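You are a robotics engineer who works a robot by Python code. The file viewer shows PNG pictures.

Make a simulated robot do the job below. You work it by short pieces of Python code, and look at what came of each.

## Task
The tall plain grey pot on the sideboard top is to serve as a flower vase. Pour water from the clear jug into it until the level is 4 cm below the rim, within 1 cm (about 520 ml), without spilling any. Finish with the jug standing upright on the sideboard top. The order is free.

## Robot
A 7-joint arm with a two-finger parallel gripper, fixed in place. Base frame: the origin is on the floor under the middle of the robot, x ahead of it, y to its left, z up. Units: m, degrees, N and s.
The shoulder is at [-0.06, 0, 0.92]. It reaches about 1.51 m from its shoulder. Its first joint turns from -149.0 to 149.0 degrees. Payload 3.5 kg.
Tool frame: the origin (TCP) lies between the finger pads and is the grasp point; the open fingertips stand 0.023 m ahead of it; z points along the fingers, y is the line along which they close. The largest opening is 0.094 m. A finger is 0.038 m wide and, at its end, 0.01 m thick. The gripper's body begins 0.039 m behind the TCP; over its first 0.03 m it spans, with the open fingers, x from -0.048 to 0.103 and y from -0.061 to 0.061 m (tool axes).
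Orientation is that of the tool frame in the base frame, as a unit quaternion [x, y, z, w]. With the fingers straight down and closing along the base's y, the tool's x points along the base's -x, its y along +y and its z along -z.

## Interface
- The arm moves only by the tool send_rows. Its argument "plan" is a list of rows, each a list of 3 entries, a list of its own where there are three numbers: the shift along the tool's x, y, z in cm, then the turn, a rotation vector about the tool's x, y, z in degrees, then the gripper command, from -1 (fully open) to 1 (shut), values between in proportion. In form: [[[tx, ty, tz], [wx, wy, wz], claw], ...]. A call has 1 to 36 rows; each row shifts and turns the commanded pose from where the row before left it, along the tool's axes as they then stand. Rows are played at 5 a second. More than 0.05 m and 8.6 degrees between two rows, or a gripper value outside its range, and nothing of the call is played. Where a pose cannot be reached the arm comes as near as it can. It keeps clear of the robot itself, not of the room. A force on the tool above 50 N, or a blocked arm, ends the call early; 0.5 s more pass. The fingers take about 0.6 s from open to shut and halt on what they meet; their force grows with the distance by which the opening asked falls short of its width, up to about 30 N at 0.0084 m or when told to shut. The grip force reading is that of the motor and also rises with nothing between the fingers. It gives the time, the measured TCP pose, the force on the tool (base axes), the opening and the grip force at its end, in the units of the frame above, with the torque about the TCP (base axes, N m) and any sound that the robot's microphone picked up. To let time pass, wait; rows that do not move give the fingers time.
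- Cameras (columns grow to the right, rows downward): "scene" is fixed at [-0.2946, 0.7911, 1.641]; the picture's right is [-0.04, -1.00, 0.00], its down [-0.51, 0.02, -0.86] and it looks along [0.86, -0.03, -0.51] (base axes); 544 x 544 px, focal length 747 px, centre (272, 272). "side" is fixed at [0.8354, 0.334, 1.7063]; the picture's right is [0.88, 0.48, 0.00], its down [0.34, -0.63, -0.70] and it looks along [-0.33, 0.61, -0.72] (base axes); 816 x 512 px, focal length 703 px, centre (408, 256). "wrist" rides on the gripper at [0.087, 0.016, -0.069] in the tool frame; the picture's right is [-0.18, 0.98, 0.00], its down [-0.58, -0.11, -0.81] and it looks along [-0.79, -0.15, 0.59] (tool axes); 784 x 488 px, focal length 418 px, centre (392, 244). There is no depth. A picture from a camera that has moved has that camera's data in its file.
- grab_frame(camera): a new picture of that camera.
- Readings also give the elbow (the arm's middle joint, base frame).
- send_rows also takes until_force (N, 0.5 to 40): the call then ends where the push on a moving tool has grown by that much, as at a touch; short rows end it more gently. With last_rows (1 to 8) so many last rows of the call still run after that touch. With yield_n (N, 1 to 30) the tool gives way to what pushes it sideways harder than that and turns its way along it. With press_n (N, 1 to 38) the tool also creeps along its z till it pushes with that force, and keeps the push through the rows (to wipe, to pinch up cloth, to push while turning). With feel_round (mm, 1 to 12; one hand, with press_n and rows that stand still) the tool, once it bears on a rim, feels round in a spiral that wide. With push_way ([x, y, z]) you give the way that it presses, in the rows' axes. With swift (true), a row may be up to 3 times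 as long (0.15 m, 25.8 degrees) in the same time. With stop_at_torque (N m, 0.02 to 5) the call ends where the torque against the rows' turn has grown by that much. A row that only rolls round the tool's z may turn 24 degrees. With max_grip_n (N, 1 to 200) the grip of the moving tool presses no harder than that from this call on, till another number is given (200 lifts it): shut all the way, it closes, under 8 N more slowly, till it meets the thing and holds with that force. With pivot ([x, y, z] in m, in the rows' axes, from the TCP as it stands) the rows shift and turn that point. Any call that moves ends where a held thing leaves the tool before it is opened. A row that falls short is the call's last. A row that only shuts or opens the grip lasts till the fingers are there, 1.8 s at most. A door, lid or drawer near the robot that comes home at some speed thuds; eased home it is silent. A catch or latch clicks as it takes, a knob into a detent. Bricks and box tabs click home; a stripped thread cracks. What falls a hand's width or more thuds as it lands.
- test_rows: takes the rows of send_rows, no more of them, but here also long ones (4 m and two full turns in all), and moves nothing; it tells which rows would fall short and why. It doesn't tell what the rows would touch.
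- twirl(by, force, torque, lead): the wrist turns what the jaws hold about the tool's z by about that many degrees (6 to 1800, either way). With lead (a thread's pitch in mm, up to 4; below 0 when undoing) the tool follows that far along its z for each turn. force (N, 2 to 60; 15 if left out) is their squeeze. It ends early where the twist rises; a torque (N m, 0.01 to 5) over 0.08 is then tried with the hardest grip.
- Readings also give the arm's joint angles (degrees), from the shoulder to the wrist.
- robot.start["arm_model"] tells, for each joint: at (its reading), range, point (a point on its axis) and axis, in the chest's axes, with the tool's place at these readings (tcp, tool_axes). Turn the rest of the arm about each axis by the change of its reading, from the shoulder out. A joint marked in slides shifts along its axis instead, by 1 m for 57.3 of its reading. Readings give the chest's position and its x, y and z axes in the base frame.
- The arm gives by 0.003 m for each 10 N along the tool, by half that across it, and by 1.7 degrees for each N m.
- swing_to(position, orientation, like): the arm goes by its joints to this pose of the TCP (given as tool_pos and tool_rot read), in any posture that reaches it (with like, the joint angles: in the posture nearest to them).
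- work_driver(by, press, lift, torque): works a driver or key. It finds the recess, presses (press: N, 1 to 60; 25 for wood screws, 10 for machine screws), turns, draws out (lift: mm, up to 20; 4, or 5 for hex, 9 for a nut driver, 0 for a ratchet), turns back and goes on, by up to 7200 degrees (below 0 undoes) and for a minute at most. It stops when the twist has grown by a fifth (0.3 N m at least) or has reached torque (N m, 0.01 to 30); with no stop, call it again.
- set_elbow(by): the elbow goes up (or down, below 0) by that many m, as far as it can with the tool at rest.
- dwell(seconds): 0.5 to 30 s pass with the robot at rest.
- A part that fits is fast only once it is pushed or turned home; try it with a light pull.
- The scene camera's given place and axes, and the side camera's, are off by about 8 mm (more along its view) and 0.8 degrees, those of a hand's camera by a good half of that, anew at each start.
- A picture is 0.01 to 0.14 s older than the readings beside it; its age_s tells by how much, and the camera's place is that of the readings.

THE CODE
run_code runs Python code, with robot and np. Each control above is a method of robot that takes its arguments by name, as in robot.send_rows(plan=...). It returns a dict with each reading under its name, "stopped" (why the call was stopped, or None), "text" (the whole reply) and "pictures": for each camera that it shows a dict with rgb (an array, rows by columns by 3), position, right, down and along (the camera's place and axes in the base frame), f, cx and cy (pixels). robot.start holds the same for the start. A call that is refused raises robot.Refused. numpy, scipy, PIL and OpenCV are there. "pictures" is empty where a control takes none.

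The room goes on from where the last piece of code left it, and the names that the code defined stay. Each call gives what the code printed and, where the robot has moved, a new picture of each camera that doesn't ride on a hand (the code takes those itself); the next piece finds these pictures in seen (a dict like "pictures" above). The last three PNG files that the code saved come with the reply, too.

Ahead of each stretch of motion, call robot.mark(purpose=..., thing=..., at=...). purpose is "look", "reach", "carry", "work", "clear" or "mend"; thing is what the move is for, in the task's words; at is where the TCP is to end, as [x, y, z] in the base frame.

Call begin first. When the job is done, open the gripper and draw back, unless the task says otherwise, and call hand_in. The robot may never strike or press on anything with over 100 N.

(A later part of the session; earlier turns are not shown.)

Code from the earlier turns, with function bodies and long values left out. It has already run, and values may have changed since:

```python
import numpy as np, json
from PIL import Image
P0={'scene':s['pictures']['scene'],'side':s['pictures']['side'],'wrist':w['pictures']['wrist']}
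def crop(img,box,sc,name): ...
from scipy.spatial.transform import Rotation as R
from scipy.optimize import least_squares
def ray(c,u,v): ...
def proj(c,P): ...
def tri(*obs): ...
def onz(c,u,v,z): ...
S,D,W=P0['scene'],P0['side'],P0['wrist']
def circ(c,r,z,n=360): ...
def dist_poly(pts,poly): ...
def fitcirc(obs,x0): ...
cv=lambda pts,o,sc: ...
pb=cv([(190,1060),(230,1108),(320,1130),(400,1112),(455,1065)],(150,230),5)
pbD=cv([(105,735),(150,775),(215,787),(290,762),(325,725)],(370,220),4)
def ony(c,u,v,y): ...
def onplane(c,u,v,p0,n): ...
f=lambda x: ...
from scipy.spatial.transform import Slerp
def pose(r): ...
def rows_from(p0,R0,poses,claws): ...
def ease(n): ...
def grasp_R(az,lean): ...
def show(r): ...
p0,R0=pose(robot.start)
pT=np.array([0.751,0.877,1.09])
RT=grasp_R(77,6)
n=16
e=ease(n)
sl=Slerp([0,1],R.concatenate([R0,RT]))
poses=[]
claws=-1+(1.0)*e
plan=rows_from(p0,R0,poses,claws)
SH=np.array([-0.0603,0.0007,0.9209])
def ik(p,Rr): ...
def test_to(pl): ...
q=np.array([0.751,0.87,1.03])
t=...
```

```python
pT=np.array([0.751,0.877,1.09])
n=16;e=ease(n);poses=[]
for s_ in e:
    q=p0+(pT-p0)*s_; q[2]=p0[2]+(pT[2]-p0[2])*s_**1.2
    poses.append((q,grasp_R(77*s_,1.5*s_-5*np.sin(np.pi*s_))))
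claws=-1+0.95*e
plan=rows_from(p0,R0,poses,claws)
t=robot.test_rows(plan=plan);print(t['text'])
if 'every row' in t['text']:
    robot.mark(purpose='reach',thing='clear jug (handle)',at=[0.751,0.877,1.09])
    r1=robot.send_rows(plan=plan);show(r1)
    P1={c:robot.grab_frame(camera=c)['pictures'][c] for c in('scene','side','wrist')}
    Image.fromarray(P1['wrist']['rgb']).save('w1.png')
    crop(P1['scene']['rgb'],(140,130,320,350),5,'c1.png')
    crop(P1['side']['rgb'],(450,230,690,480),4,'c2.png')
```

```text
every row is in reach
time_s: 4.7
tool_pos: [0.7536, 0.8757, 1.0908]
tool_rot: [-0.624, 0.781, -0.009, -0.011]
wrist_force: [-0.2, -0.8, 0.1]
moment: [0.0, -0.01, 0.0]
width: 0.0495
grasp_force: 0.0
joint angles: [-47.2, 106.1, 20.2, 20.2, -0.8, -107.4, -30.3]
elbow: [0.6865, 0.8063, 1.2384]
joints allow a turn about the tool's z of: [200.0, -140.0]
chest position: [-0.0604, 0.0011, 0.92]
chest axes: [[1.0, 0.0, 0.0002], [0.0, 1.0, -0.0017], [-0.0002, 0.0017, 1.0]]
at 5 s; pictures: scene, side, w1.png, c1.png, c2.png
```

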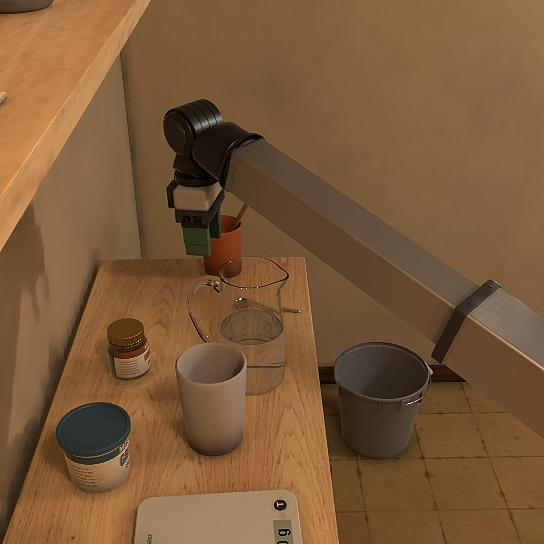

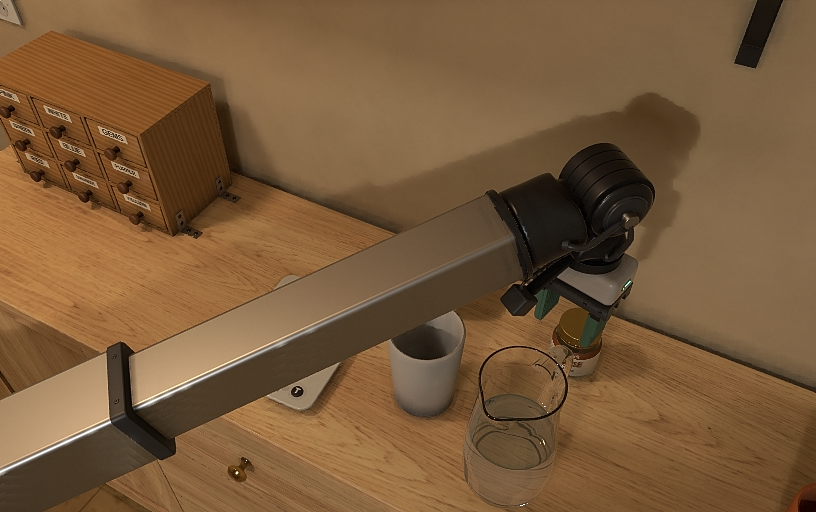

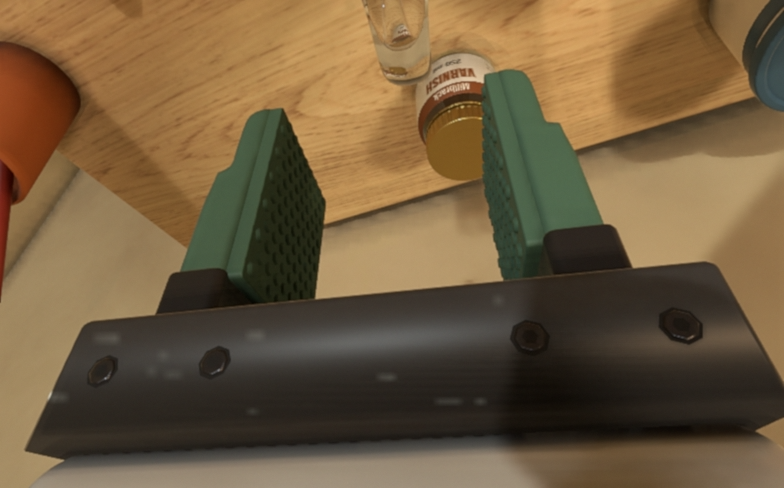

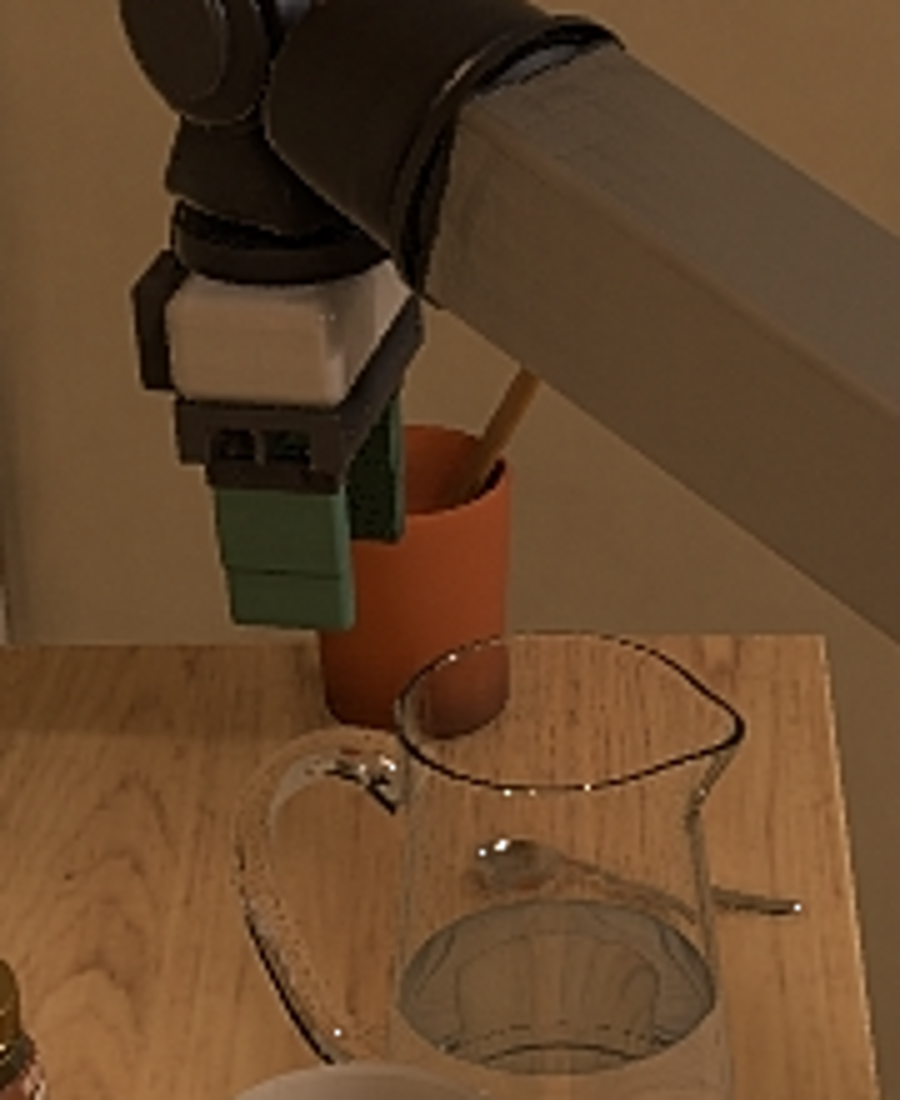

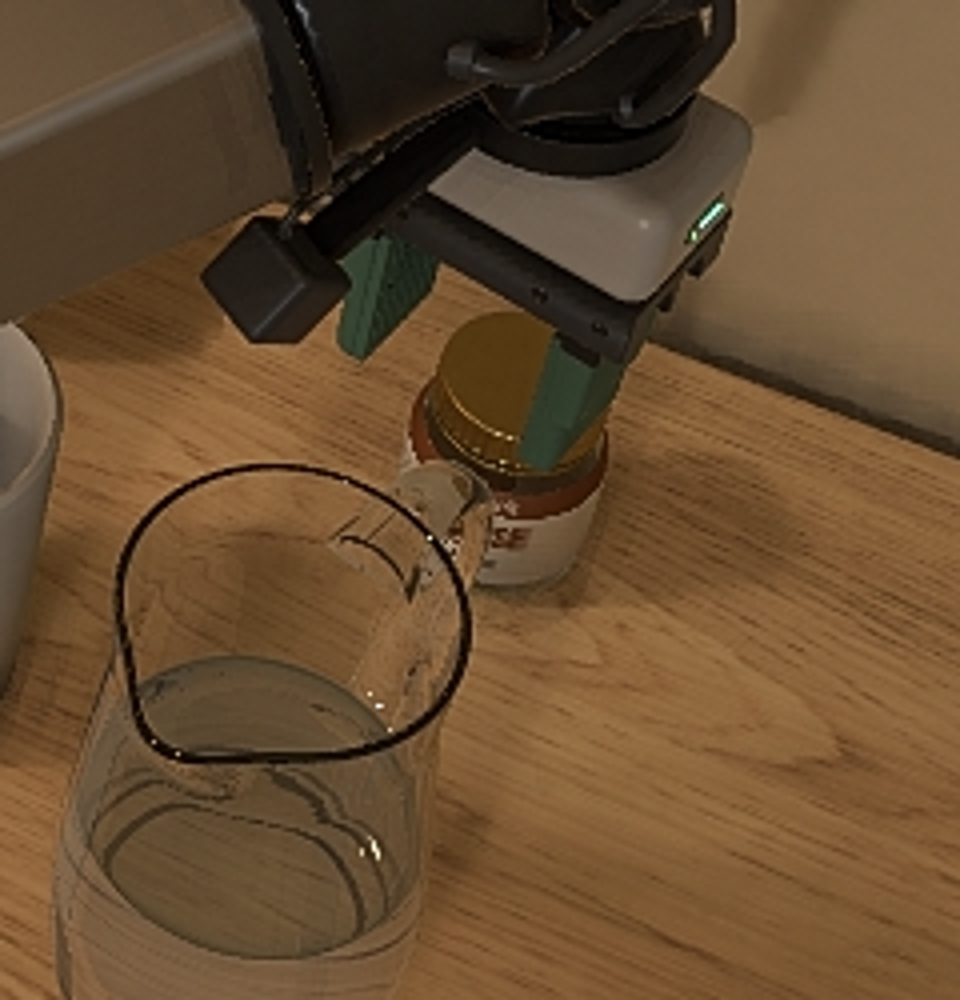

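```python
from PIL import ImageDraw
def zoom(img,box,sc,name,pts=None,lines=None,gain=1.0,grid=10):
    im=Image.fromarray(np.clip(img.astype(float)*gain,0,255).astype(np.uint8)).crop(box); im=im.resize((int(im.width*sc),int(im.height*sc)),Image.BICUBIC)
    d=ImageDraw.Draw(im)
    if grid:
        for u in range((box[0]//grid+1)*grid,box[2],grid): d.line([((u-box[0])*sc,0),((u-box[0])*sc,8)],fill='white'); d.text(((u-box[0])*sc+2,8),str(u),fill='white')
        for v in range((box[1]//grid+1)*grid,box[3],grid): d.line([(0,(v-box[1])*sc),(8,(v-box[1])*sc)],fill='white'); d.text((10,(v-box[1])*sc-5),str(v),fill='white')
    for L in (lines or []):
        d.line([tuple((np.array(p)-box[:2])*sc) for p in L],fill=(0,255,255),width=1)
    for p in (pts if pts is not None else []):
        x,y=(np.array(p)-box[:2])*sc; d.ellipse([x-3,y-3,x+3,y+3],outline=(255,0,0))
    im.save(name)
p1,R1=pose(r1)
def fingers(p,Rr,w):
    L=[]
    for sg in(1,-1):
        y0=sg*w/2;y1=sg*(w/2+0.01)
        L.append(p+Rr.apply([[.019,y0,.023],[.019,y1,.023],[-.019,y1,.023],[-.019,y0,.023],[.019,y0,.023],[.019,y0,-.028]]))
    return L
zoom(P1['scene']['rgb'],(165,195,245,275),12,'c1.png',lines=[proj(S,l) for l in fingers(p1,R1,.0495)],gain=1.6)
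zoom(P1['side']['rgb'],(520,275,620,375),10,'c2.png',lines=[proj(D,l) for l in fingers(p1,R1,.0495)],gain=1.6)
zoom(P1['wrist']['rgb'],(220,0,580,300),3,'c3.png',lines=[proj(P1['wrist'],l) for l in fingers(p1,R1,.0495)],grid=20)
print({k:v for k,v in P1['wrist'].items() if k!='rgb'})
```

```text
{'position': array([0.7165, 0.7953, 1.1617]), 'right': array([-0.9182,  0.3962, -0.004 ]), 'down': array([0.2402, 0.5645, 0.7897]), 'along': array([ 0.3151,  0.7241, -0.6134]), 'f': 418.1, 'cx': 392.0, 'cy': 244.0, 'age_s': 0.116}
at 5 s; pictures: c1.png, c2.png, c3.png
```

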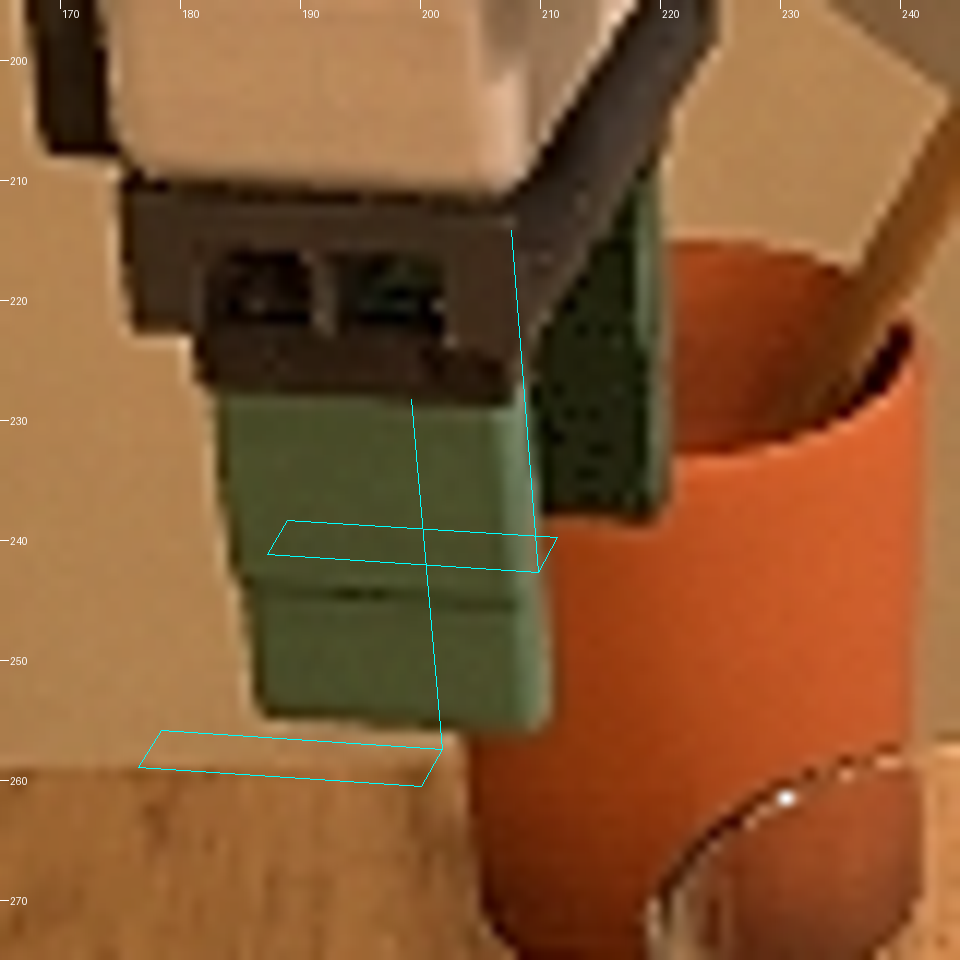

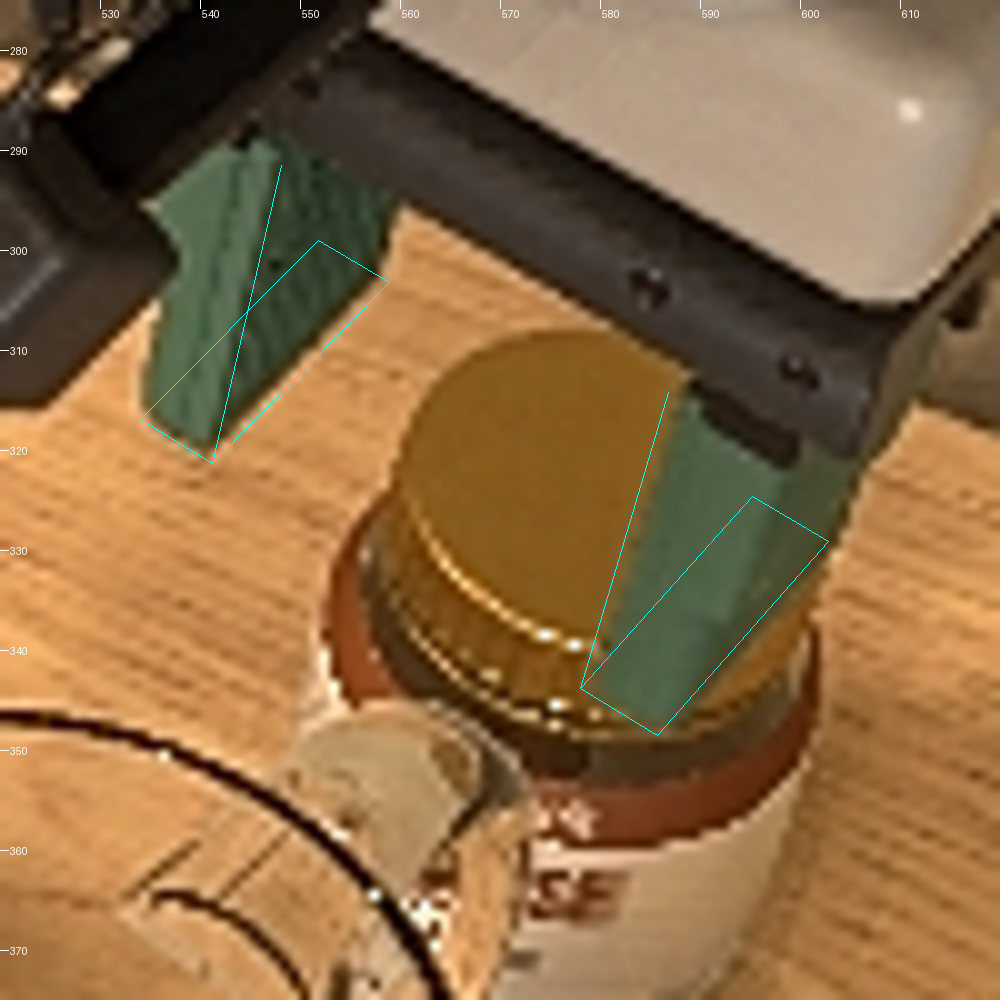

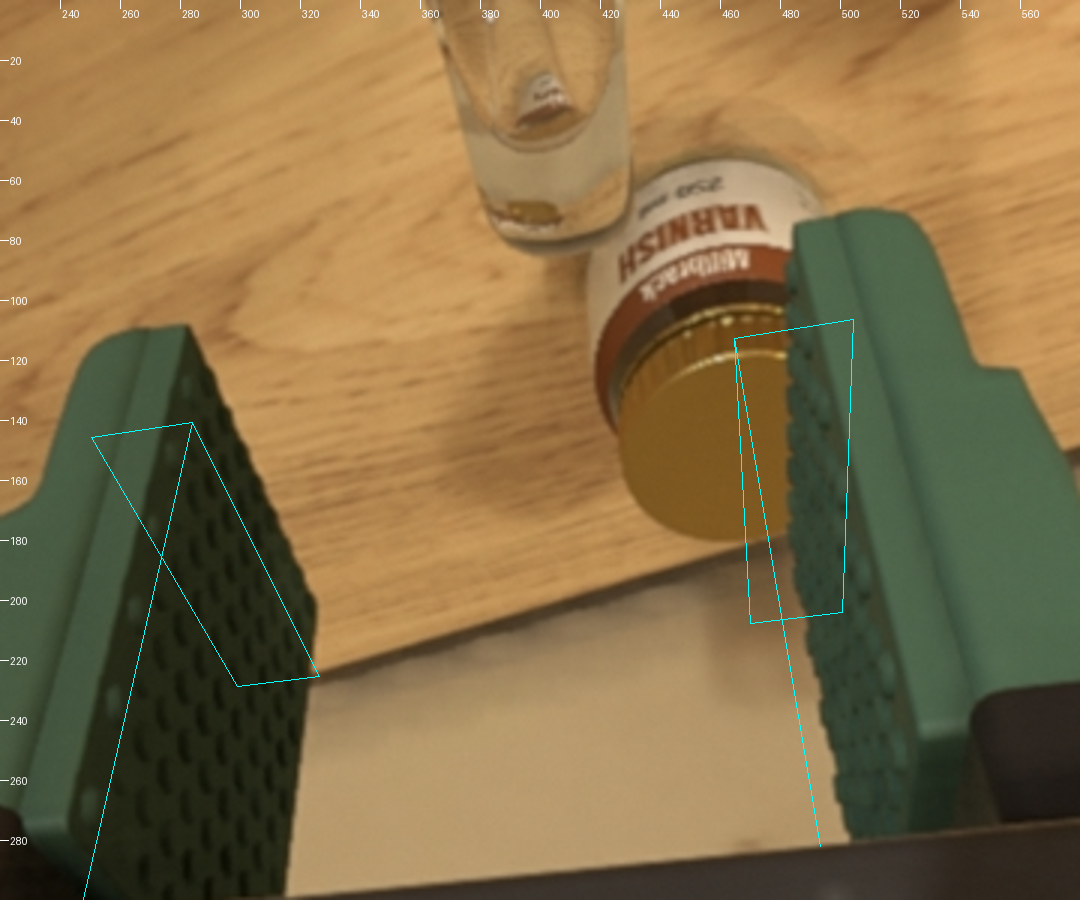

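```python
def adj(c,x):
    Q=R.from_rotvec(x[3:6]); o=dict(c); o['position']=c['position']+x[:3]
    for k in('right','down','along'): o[k]=Q.apply(c[k])
    return o
def to_tool(c,p,Rr):
    o=dict(c);o['position']=Rr.inv().apply(c['position']-p)
    for k in('right','down','along'): o[k]=Rr.inv().apply(c[k])
    return o
def from_tool(c,p,Rr):
    o=dict(c);o['position']=p+Rr.apply(c['position'])
    for k in('right','down','along'): o[k]=Rr.apply(c[k])
    return o
Wt={k:v for k,v in to_tool(P1['wrist'],p1,R1).items() if k!='rgb'};print(Wt)
zoom(P1['side']['rgb'],(460,335,580,435),9,'c1.png',gain=1.4)
zoom(P0['scene']['rgb'],(95,305,165,385),12,'c2.png',gain=1.6)
zoom(P0['side']['rgb'],(380,290,480,370),11,'c3.png',gain=1.6)
```

```text
{'position': array([ 0.0886,  0.0184, -0.0684]), 'right': array([-0.1838,  0.983 , -0.0015]), 'down': array([-0.5809, -0.1099, -0.8065]), 'along': array([-0.7929, -0.1473,  0.5911]), 'f': 418.1, 'cx': 392.0, 'cy': 244.0, 'age_s': 0.116}
at 5 s; pictures: c1.png, c2.png, c3.png
```

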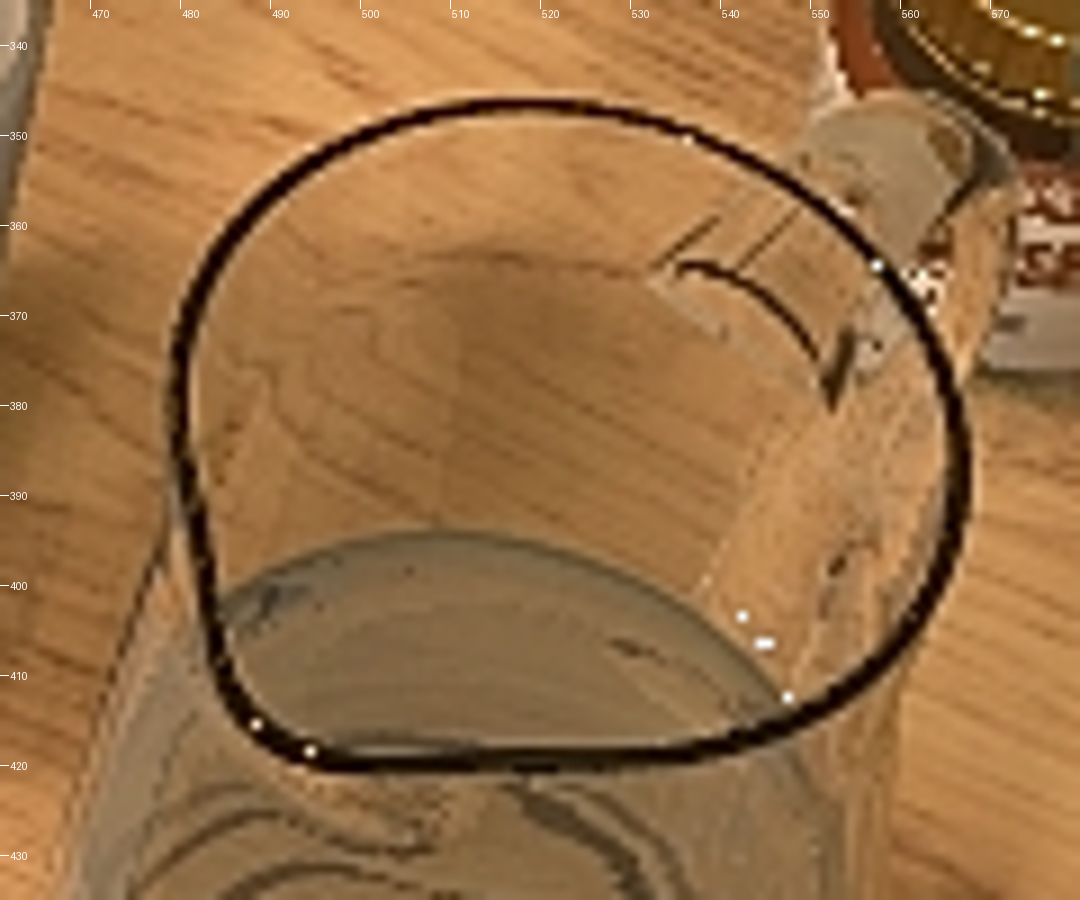

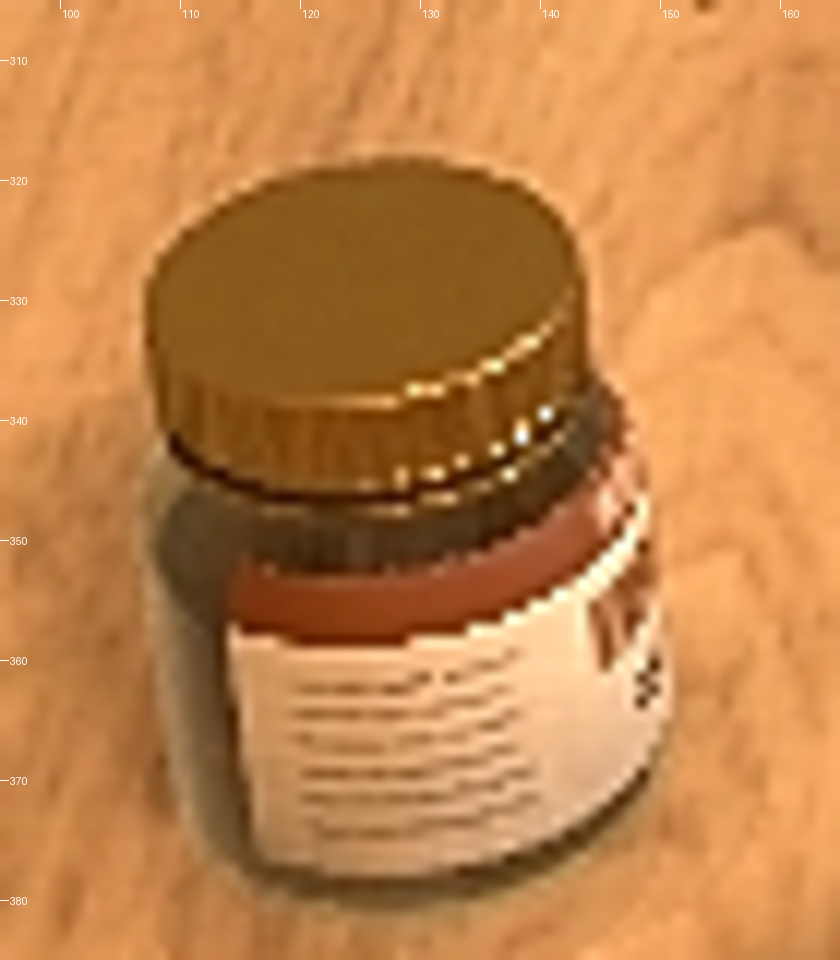

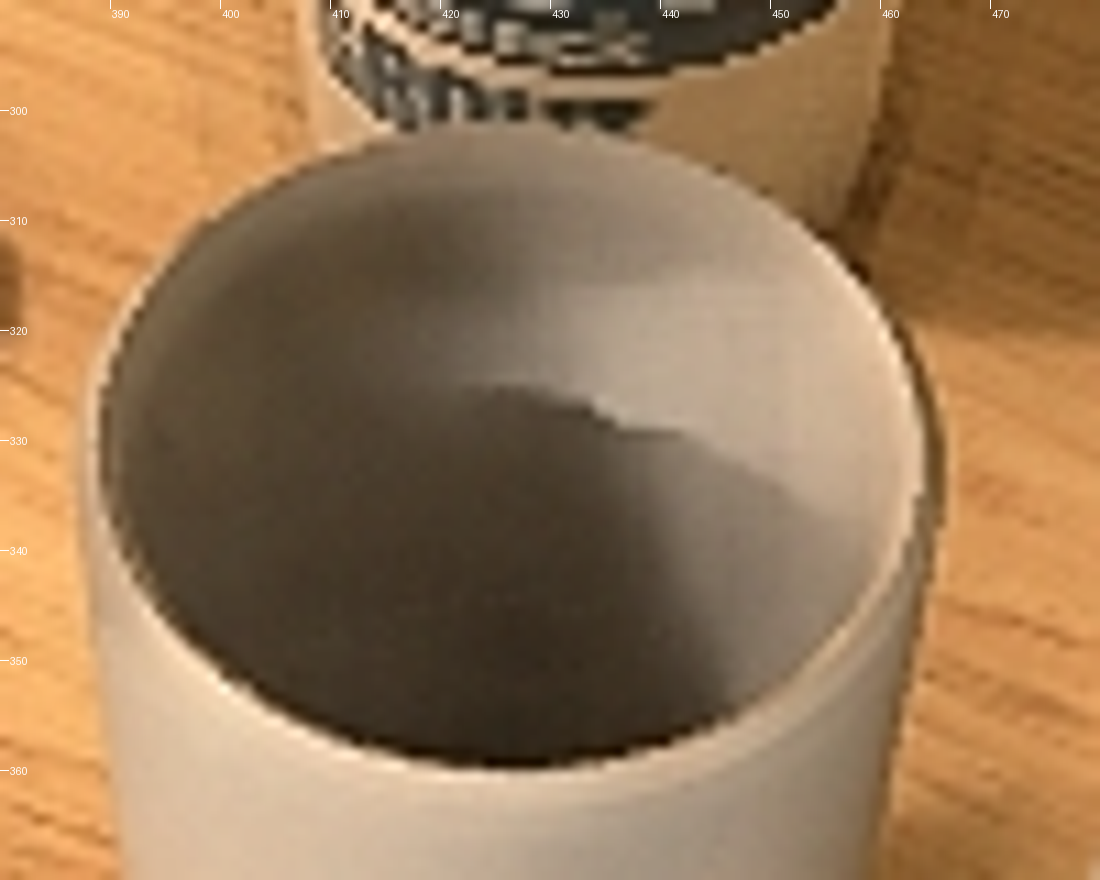

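```python
zoom(P0['scene']['rgb'],(168,335,254,395),12,'c1.png',gain=1.7)
zoom(P0['scene']['rgb'],(180,248,298,348),9,'c2.png',gain=1.5)
zoom(P0['side']['rgb'],(545,298,615,385),11,'c3.png',gain=1.6)
```

```text
at 5 s; pictures: c1.png, c2.png, c3.png
```

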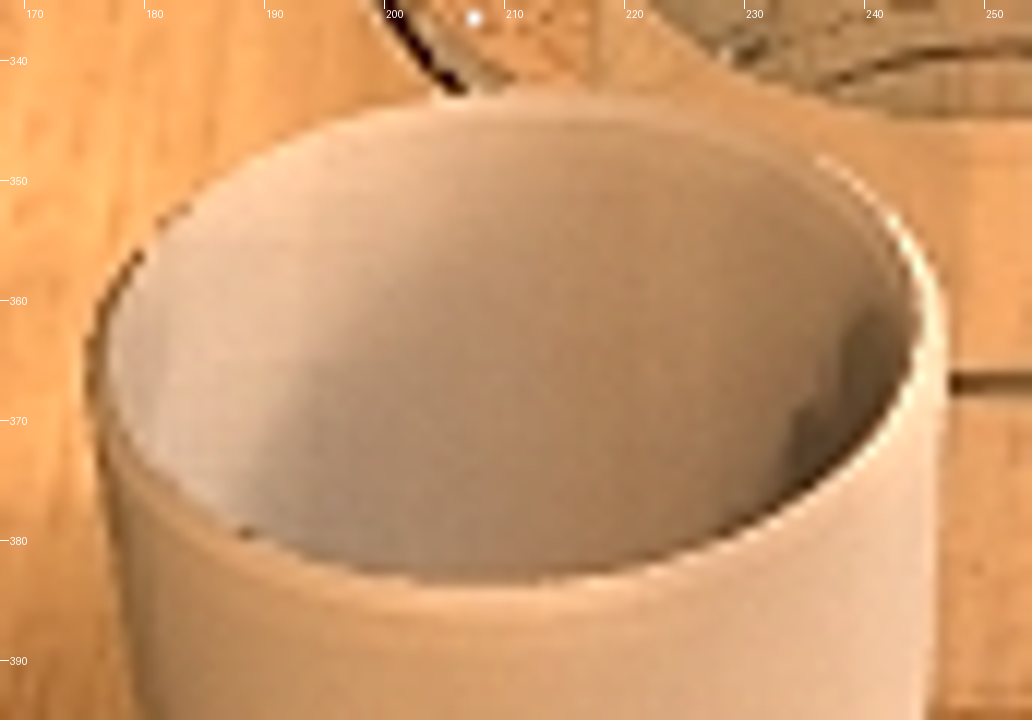

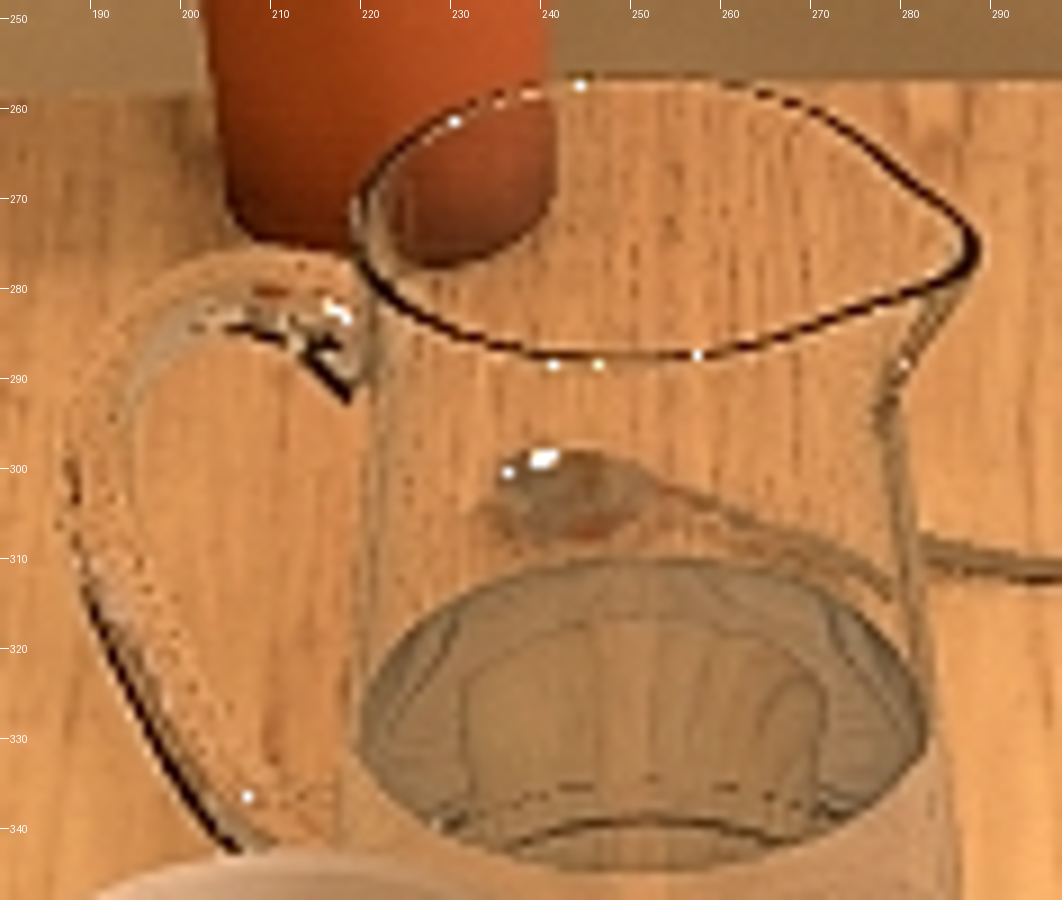

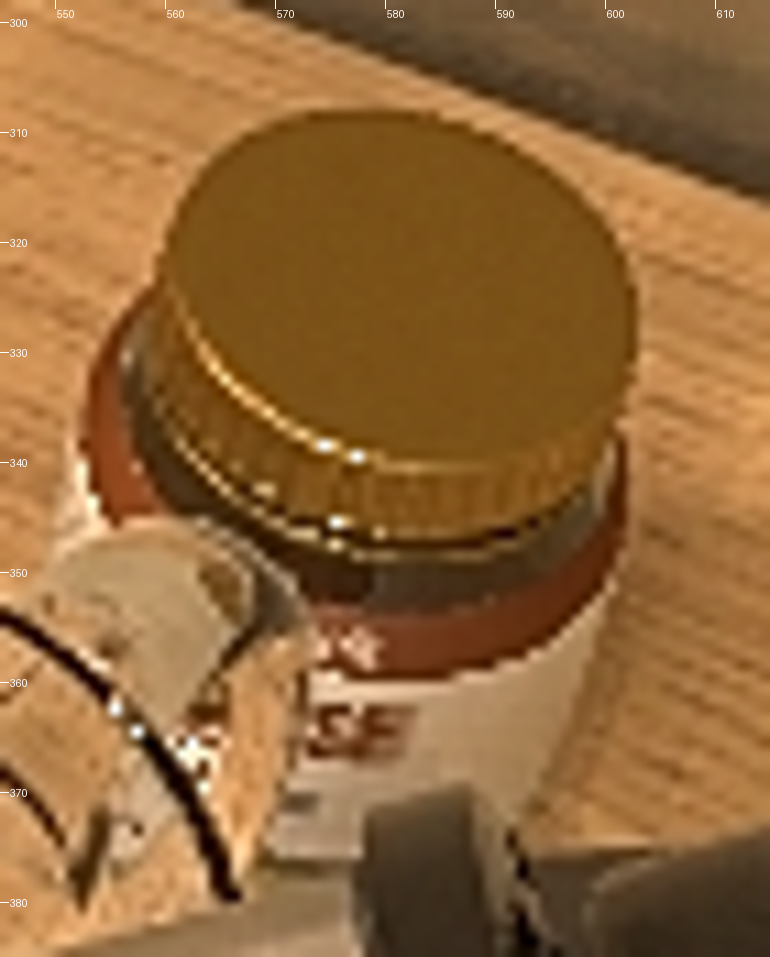

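```python
g=robot.grab_frame(camera='wrist');print(g['text'],g['taken'],g['pictures']['wrist']['position'])
Wt0={k:v for k,v in to_tool(P0['wrist'],p0,R0).items() if k!='rgb'};print(Wt0)
def pose_from_wrist(c):
    A=np.stack([c[k] for k in('right','down','along')],1);B=np.stack([Wt0[k] for k in('right','down','along')],1)
    Q=R.from_matrix(A@B.T); return c['position']-Q.apply(Wt0['position']),Q
p1c,R1c=pose_from_wrist(P1['wrist']);print(p1c,R1c.as_quat())
w1=.0495/2
fS1=[((-.019,w1+.01,.023),(186.2,255.0)),((.019,w1+.01,.023),(209.7,256.3)),((.019,-w1,.023),(219.3,238.8))]
fS0=[((.019,.052,.023),(336.7,131.0)),((.019,-.052,.023),(399.2,130.5))]
fD1=[((.019,w1,.023),(540.6,320.3)),((-.019,w1,.023),(558.3,302.3)),((.019,-w1,.023),(579,343.3)),((.019,-w1-.01,.023),(586.5,347.8))]
fW=[((.019,-w1,.023),(282.5,108)),((-.019,-w1,.023),(326,200)),((.019,w1,.023),(484.5,74.5)),((.019,.047,.023),(581,58.5)),((-.019,.047,.023),(559,172)),((.019,-.047,.023),(205,122)),((-.019,-.047,.023),(262,210))]
jugD=cv([(180,370),(205,275),(270,195),(380,127),(520,103),(660,127),(790,185),(880,268),(940,365),(960,470),(935,590),(870,675)],(460,335),9)
jugS=cv([(368,195),(400,155),(455,122),(530,94),(580,84),(378,288),(430,325),(500,347),(580,356)],(180,248),9)
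spD=cv([(262,735)],(460,335),9)[0];spS=cv([(972,250)],(180,248),9)[0]
potS=cv([(95,360),(125,280),(200,205),(350,128),(560,103),(740,132),(860,195),(932,310),(900,410),(780,520),(640,578),(480,595),(320,575),(200,525),(120,445)],(168,335),12)
potD=cv([(92,430),(125,325),(210,225),(350,152),(510,130),(680,160),(820,245),(910,360),(932,480),(890,610),(790,710),(660,768),(520,782),(370,757),(240,695),(135,580)],(380,290),11)
jarS=cv([(146,310),(185,232),(280,178),(400,157),(510,182),(575,245),(580,295),(530,345),(420,393),(300,405),(200,380)],(95,305),12)
jarD=cv([(165,255),(200,172),(280,120),(380,107),(500,135),(590,205),(637,310),(610,405),(540,455),(440,470),(325,447),(225,380)],(545,298),11)
jarW=cv([(617,445),(640,395),(690,366),(750,352),(630,490),(670,526),(730,541),(780,534)],(220,0),3)
backW=np.array([(330,223),(400,203),(470,182),(600,146),(740,101)],float)
backD=np.array([(240,175),(380,227),(500,273),(650,329),(810,389)],float)
backS=np.array([(101,261),(5,543)],float)
def unpack(x):
    return adj(S,x[0:6]),adj(D,x[6:12]),adj(Wt0,x[12:18])
def resid(x,verbose=False):
    Sa,Da,Wa=unpack(x);W1=from_tool(Wa,p1c,R1c);W0=from_tool(Wa,p0,R0)
    jug=x[18:22];pot=x[22:26];jar=x[26:30];sp=x[30:33];T=x[33:36];zt=x[36];corner=x[37:39]
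    out={}
    out['fS1']=np.concatenate([proj(Sa,p1c+R1c.apply(a))[0]-b for a,b in fS1])/0.8
    out['fS0']=np.concatenate([proj(Sa,p0+R0.apply(a))[0]-b for a,b in fS0])/1.0
    out['fD1']=np.concatenate([proj(Da,p1c+R1c.apply(a))[0]-b for a,b in fD1])/0.9
    out['fW']=np.concatenate([proj(Wa,np.array(a))[0]-b for a,b in fW])/2.5
    for nm,c,pts,o in(('jugS',Sa,jugS,jug),('jugD',Da,jugD,jug),('potS',Sa,potS,pot),('potD',Da,potD,pot),('jarS',Sa,jarS,jar),('jarD',Da,jarD,jar),('jarW',W1,jarW,jar)):
        out[nm]=dist_poly(pts,proj(c,circ(o[:2],o[3],o[2],180)))/0.7
    out['sp']=np.r_[proj(Sa,sp)[0]-spS,proj(Da,sp)[0]-spD]/1.0
    out['T']=np.r_[proj(Sa,T)[0]-(280.3,505.2),proj(Da,T)[0]-(297,392)]/0.7
    C=np.r_[corner,zt]
    out['corner']=np.r_[proj(Sa,C)[0]-(304.6,256.8),proj(W0,C)[0]-(489,75)]/1.2
    out['base']=np.r_[dist_poly(pb,proj(Sa,circ(pot[:2],x[39],zt+.002,180))),dist_poly(pbD,proj(Da,circ(pot[:2],x[39],zt+.002,180)))]/1.5
    out['prior']=np.r_[x[0:3]/.007,x[3:6]/np.radians(.6),x[6:9]/.007,x[9:12]/np.radians(.6),x[12:15]/.005,x[15:18]/np.radians(.4)]
    if verbose:
        for k,v in out.items():print(k,np.round(np.sqrt((v**2).mean()),2))
    return np.concatenate(list(out.values()))
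x0=np.r_[np.zeros(18),.733,.8,1.035,.049,.581,.856,.972,.05,.751,1.005,.92,.03,.717,.735,1.035,.425,.76,.845,.83,1.13,.68,.042]
sol=least_squares(resid,x0,x_scale=0.01);x=sol.x;resid(x,True)
sd=np.sqrt(np.diag(np.linalg.inv(sol.jac.T@sol.jac)))
print('S',x[:3],np.degrees(x[3:6]),'\nD',x[6:9],np.degrees(x[9:12]),'\nW',x[12:15],np.degrees(x[15:18]))
print('jug',x[18:22],sd[18:22],'\npot',x[22:26],sd[22:26],'\njar',x[26:30],'\nspout',x[30:33],'\nT',x[33:36],'table',x[36],x[37:])
Sa,Da,Wa=unpack(x);XB=x.copy()
```

```text
taken  [0.7165 0.7953 1.1617]
{'position': array([ 0.0868,  0.0159, -0.0683]), 'right': array([-0.1831,  0.9831, -0.0013]), 'down': array([-0.5792, -0.1089, -0.8078]), 'along': array([-0.7944, -0.1471,  0.5894]), 'f': 418.1, 'cx': 392.0, 'cy': 244.0, 'age_s': 0.093}
[0.7507 0.8744 1.0908] [-0.6238  0.7814 -0.0094 -0.0121]
fS1 0.28
fS0 0.68
fD1 0.47
fW 0.94
jugS 0.54
jugD 0.26
potS 0.53
potD 0.39
jarS 0.35
jarD 0.2
jarW 1.46
sp 0.47
T 0.16
corner 0.34
base 0.53
prior 0.82
S [-0.0029 -0.001  -0.0065] [ 0.1463 -0.013   0.7576] 
D [-0.0101  0.0017 -0.0108] [ 0.2729 -0.3459 -0.296 ] 
W [-0.0088 -0.0024  0.0002] [-0.1108  0.1046 -0.3484]
jug [0.7297 0.8004 1.0291 0.049 ] [0.0007 0.0008 0.0009 0.0004] 
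pot [0.5787 0.8597 0.9649 0.0499] [0.001  0.0009 0.0012 0.0003] 
jar [0.7499 1.0147 0.9108 0.0303] 
spout [0.7144 0.7404 1.03  ] 
T [0.4236 0.7628 0.8375] table 0.8201666876601674 [1.1486 0.6824 0.0433]
at 5 s; pictures: none, as the robot has not moved
```

```python
JC=XB[18:20].copy();JZ=XB[20];PC=XB[22:24].copy();PZ=XB[24];ZT=XB[36]
W1=from_tool(Wa,p1c,R1c)
def hv(az):
    a=np.radians(az);h=np.array([np.cos(a),np.sin(a),0]);return h,np.array([-h[1],h[0],0])
h,nn=hv(76);J0=np.r_[JC,0]
def jf(p): return np.array([(p-J0)@h,(p-J0)@nn,p[2]])
for uv,z in [((366,2),1.005),((428,2),1.005),((374,40),1.0),((429,40),1.0),((383,70),.98),((430,62),.98),((405,84),.98)]:
    print('W',uv,jf(onz(W1,*uv,z)))
for uv,z in [((532.3,365.5),1.0),((552.5,380),1.0),((549,351),1.003),((572,355),.99),((560,345.3),1.0)]:
    print('D',uv,jf(onz(Da,*uv,z)))
outer=cv([(355,258),(280,247),(200,262),(130,310),(85,380),(62,470),(68,560),(100,650),(160,765),(225,850)],(180,248),9)
inner=cv([(345,400),(300,360),(240,338),(185,345),(150,390),(135,470),(140,550),(170,640),(215,740),(280,840)],(180,248),9)
for nm,pts in(('outer',outer),('inner',inner)):
    print(nm,np.array([jf(onplane(Sa,*p,J0,nn))[[0,2]] for p in pts]).round(4).tolist())
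# body silhouette
left=cv([(378,330),(372,420),(366,520),(352,640),(340,760)],(180,248),9);right=cv([(895,430),(912,520),(925,640),(945,760),(960,860)],(180,248),9)
rr=np.cross(Sa['along'],[0,0,1]);rr/=np.linalg.norm(rr);nrm=np.cross(rr,[0,0,1])
for pts in(left,right,cv([(683,580),(678,660),(668,735)],(150,230),5)): print([(round(float((onplane(Sa,*p,J0,nrm)-J0)@rr),4),round(float(onplane(Sa,*p,J0,nrm)[2]),3)) for p in pts])
watD=cv([(230,605),(330,550),(450,530),(580,553),(700,605),(785,695)],(460,335),9)
watS=cv([(362,725),(400,650),(480,590),(640,558),(790,590),(880,645),(928,725),(890,795),(780,850),(640,870),(500,850),(410,800)],(180,248),9)
print('water',fitcirc([(Sa,watS),(Da,watD)],[.73,.8,.92,.052]))
```

```text
W (366, 2) [ 0.0615 -0.0098  1.005 ]
W (428, 2) [0.0648 0.0115 1.005 ]
W (374, 40) [ 0.0773 -0.0102  1.    ]
W (429, 40) [0.0806 0.0107 1.    ]
W (383, 70) [ 0.101  -0.0112  0.98  ]
W (430, 62) [0.1005 0.0105 0.98  ]
W (405, 84) [ 0.1095 -0.0021  0.98  ]
D (532.3, 365.5) [0.0449 0.0143 1.    ]
D (552.5, 380) [ 0.0439 -0.0155  1.    ]
D (549, 351) [0.0743 0.0107 1.003 ]
D (572, 355) [ 0.0979 -0.0097  0.99  ]
D (560, 345.3) [0.093  0.0066 1.    ]
outer [[0.0522, 1.0144], [0.0662, 1.015], [0.0815, 1.0098], [0.0954, 0.9979], [0.105, 0.9816], [0.1107, 0.9612], [0.1108, 0.9412], [0.1057, 0.9216], [0.0953, 0.8968], [0.0833, 0.8788]]
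inner [[0.0553, 0.9839], [0.0635, 0.9914], [0.0747, 0.9946], [0.0853, 0.9917], [0.0926, 0.9811], [0.0965, 0.9631], [0.0965, 0.9454], [0.0917, 0.9259], [0.084, 0.9042], [0.0722, 0.8829]]
[(-0.0464, 1.006), (-0.0482, 0.987), (-0.0501, 0.966), (-0.0536, 0.939), (-0.0569, 0.913)]
[(0.0461, 0.985), (0.0493, 0.965), (0.0518, 0.939), (0.0556, 0.912), (0.0586, 0.889)]
[(0.0585, 0.884), (0.057, 0.85), (0.0538, 0.818)]
water (array([0.7304, 0.8016, 0.9231, 0.0517]), np.float64(0.6629509956095048))
at 5 s; pictures: none, as the robot has not moved
```

```python
def snap():
    return {c:robot.grab_frame(camera=c)['pictures'][c] for c in('scene','side','wrist')}
pG=np.r_[JC+0.0722*h[:2],0.996];RG=grasp_R(76,6)
n=8;e=ease(n);sl=Slerp([0,1],R.concatenate([R1c,RG]))
poses=[(p1c+(pG-p1c)*s_,sl(s_)) for s_ in e]
plan=rows_from(p1c,R1c,poses,[-0.05]*n)
t=robot.test_rows(plan=plan);print(t['text'])
if 'every row' in t['text']:
    robot.mark(purpose='reach',thing='clear jug (handle)',at=[float(v) for v in pG.round(3)])
    r2=robot.send_rows(plan=plan);show(r2)
    P2=snap();p2c,R2c=pose_from_wrist(P2['wrist']);print(pG,p2c,R2c.as_quat(),RG.as_quat())
    Image.fromarray(P2['wrist']['rgb']).save('w1.png')
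    zoom(P2['scene']['rgb'],(170,230,300,350),8,'c1.png',gain=1.5,lines=[proj(Sa,l) for l in fingers(p2c,R2c,.0495)])
    zoom(P2['side']['rgb'],(470,310,610,440),7,'c2.png',gain=1.5,lines=[proj(Da,l) for l in fingers(p2c,R2c,.0495)])
```

```text
every row is in reach
time_s: 6.7
tool_pos: [0.7494, 0.8724, 0.9959]
tool_rot: [-0.613, 0.789, -0.031, -0.035]
wrist_force: [-0.7, 0.6, -0.3]
moment: [0.0, 0.01, -0.01]
width: 0.0495
grasp_force: 0.1
joint angles: [-47.5, 101.7, 19.7, 19.7, -2.8, -106.2, -28.9]
elbow: [0.6841, 0.8145, 1.1481]
joints allow a turn about the tool's z of: [200.0, -140.0]
chest position: [-0.0604, 0.0011, 0.92]
chest axes: [[1.0, 0.0, 0.0002], [0.0, 1.0, -0.0017], [-0.0002, 0.0017, 1.0]]
[0.7471 0.8705 0.996 ] [0.7479 0.8726 0.997 ] [-0.6122  0.7892 -0.0314 -0.0362] [-0.6148  0.7869 -0.0322 -0.0412]
at 7 s; pictures: scene, side, w1.png, c1.png, c2.png
```

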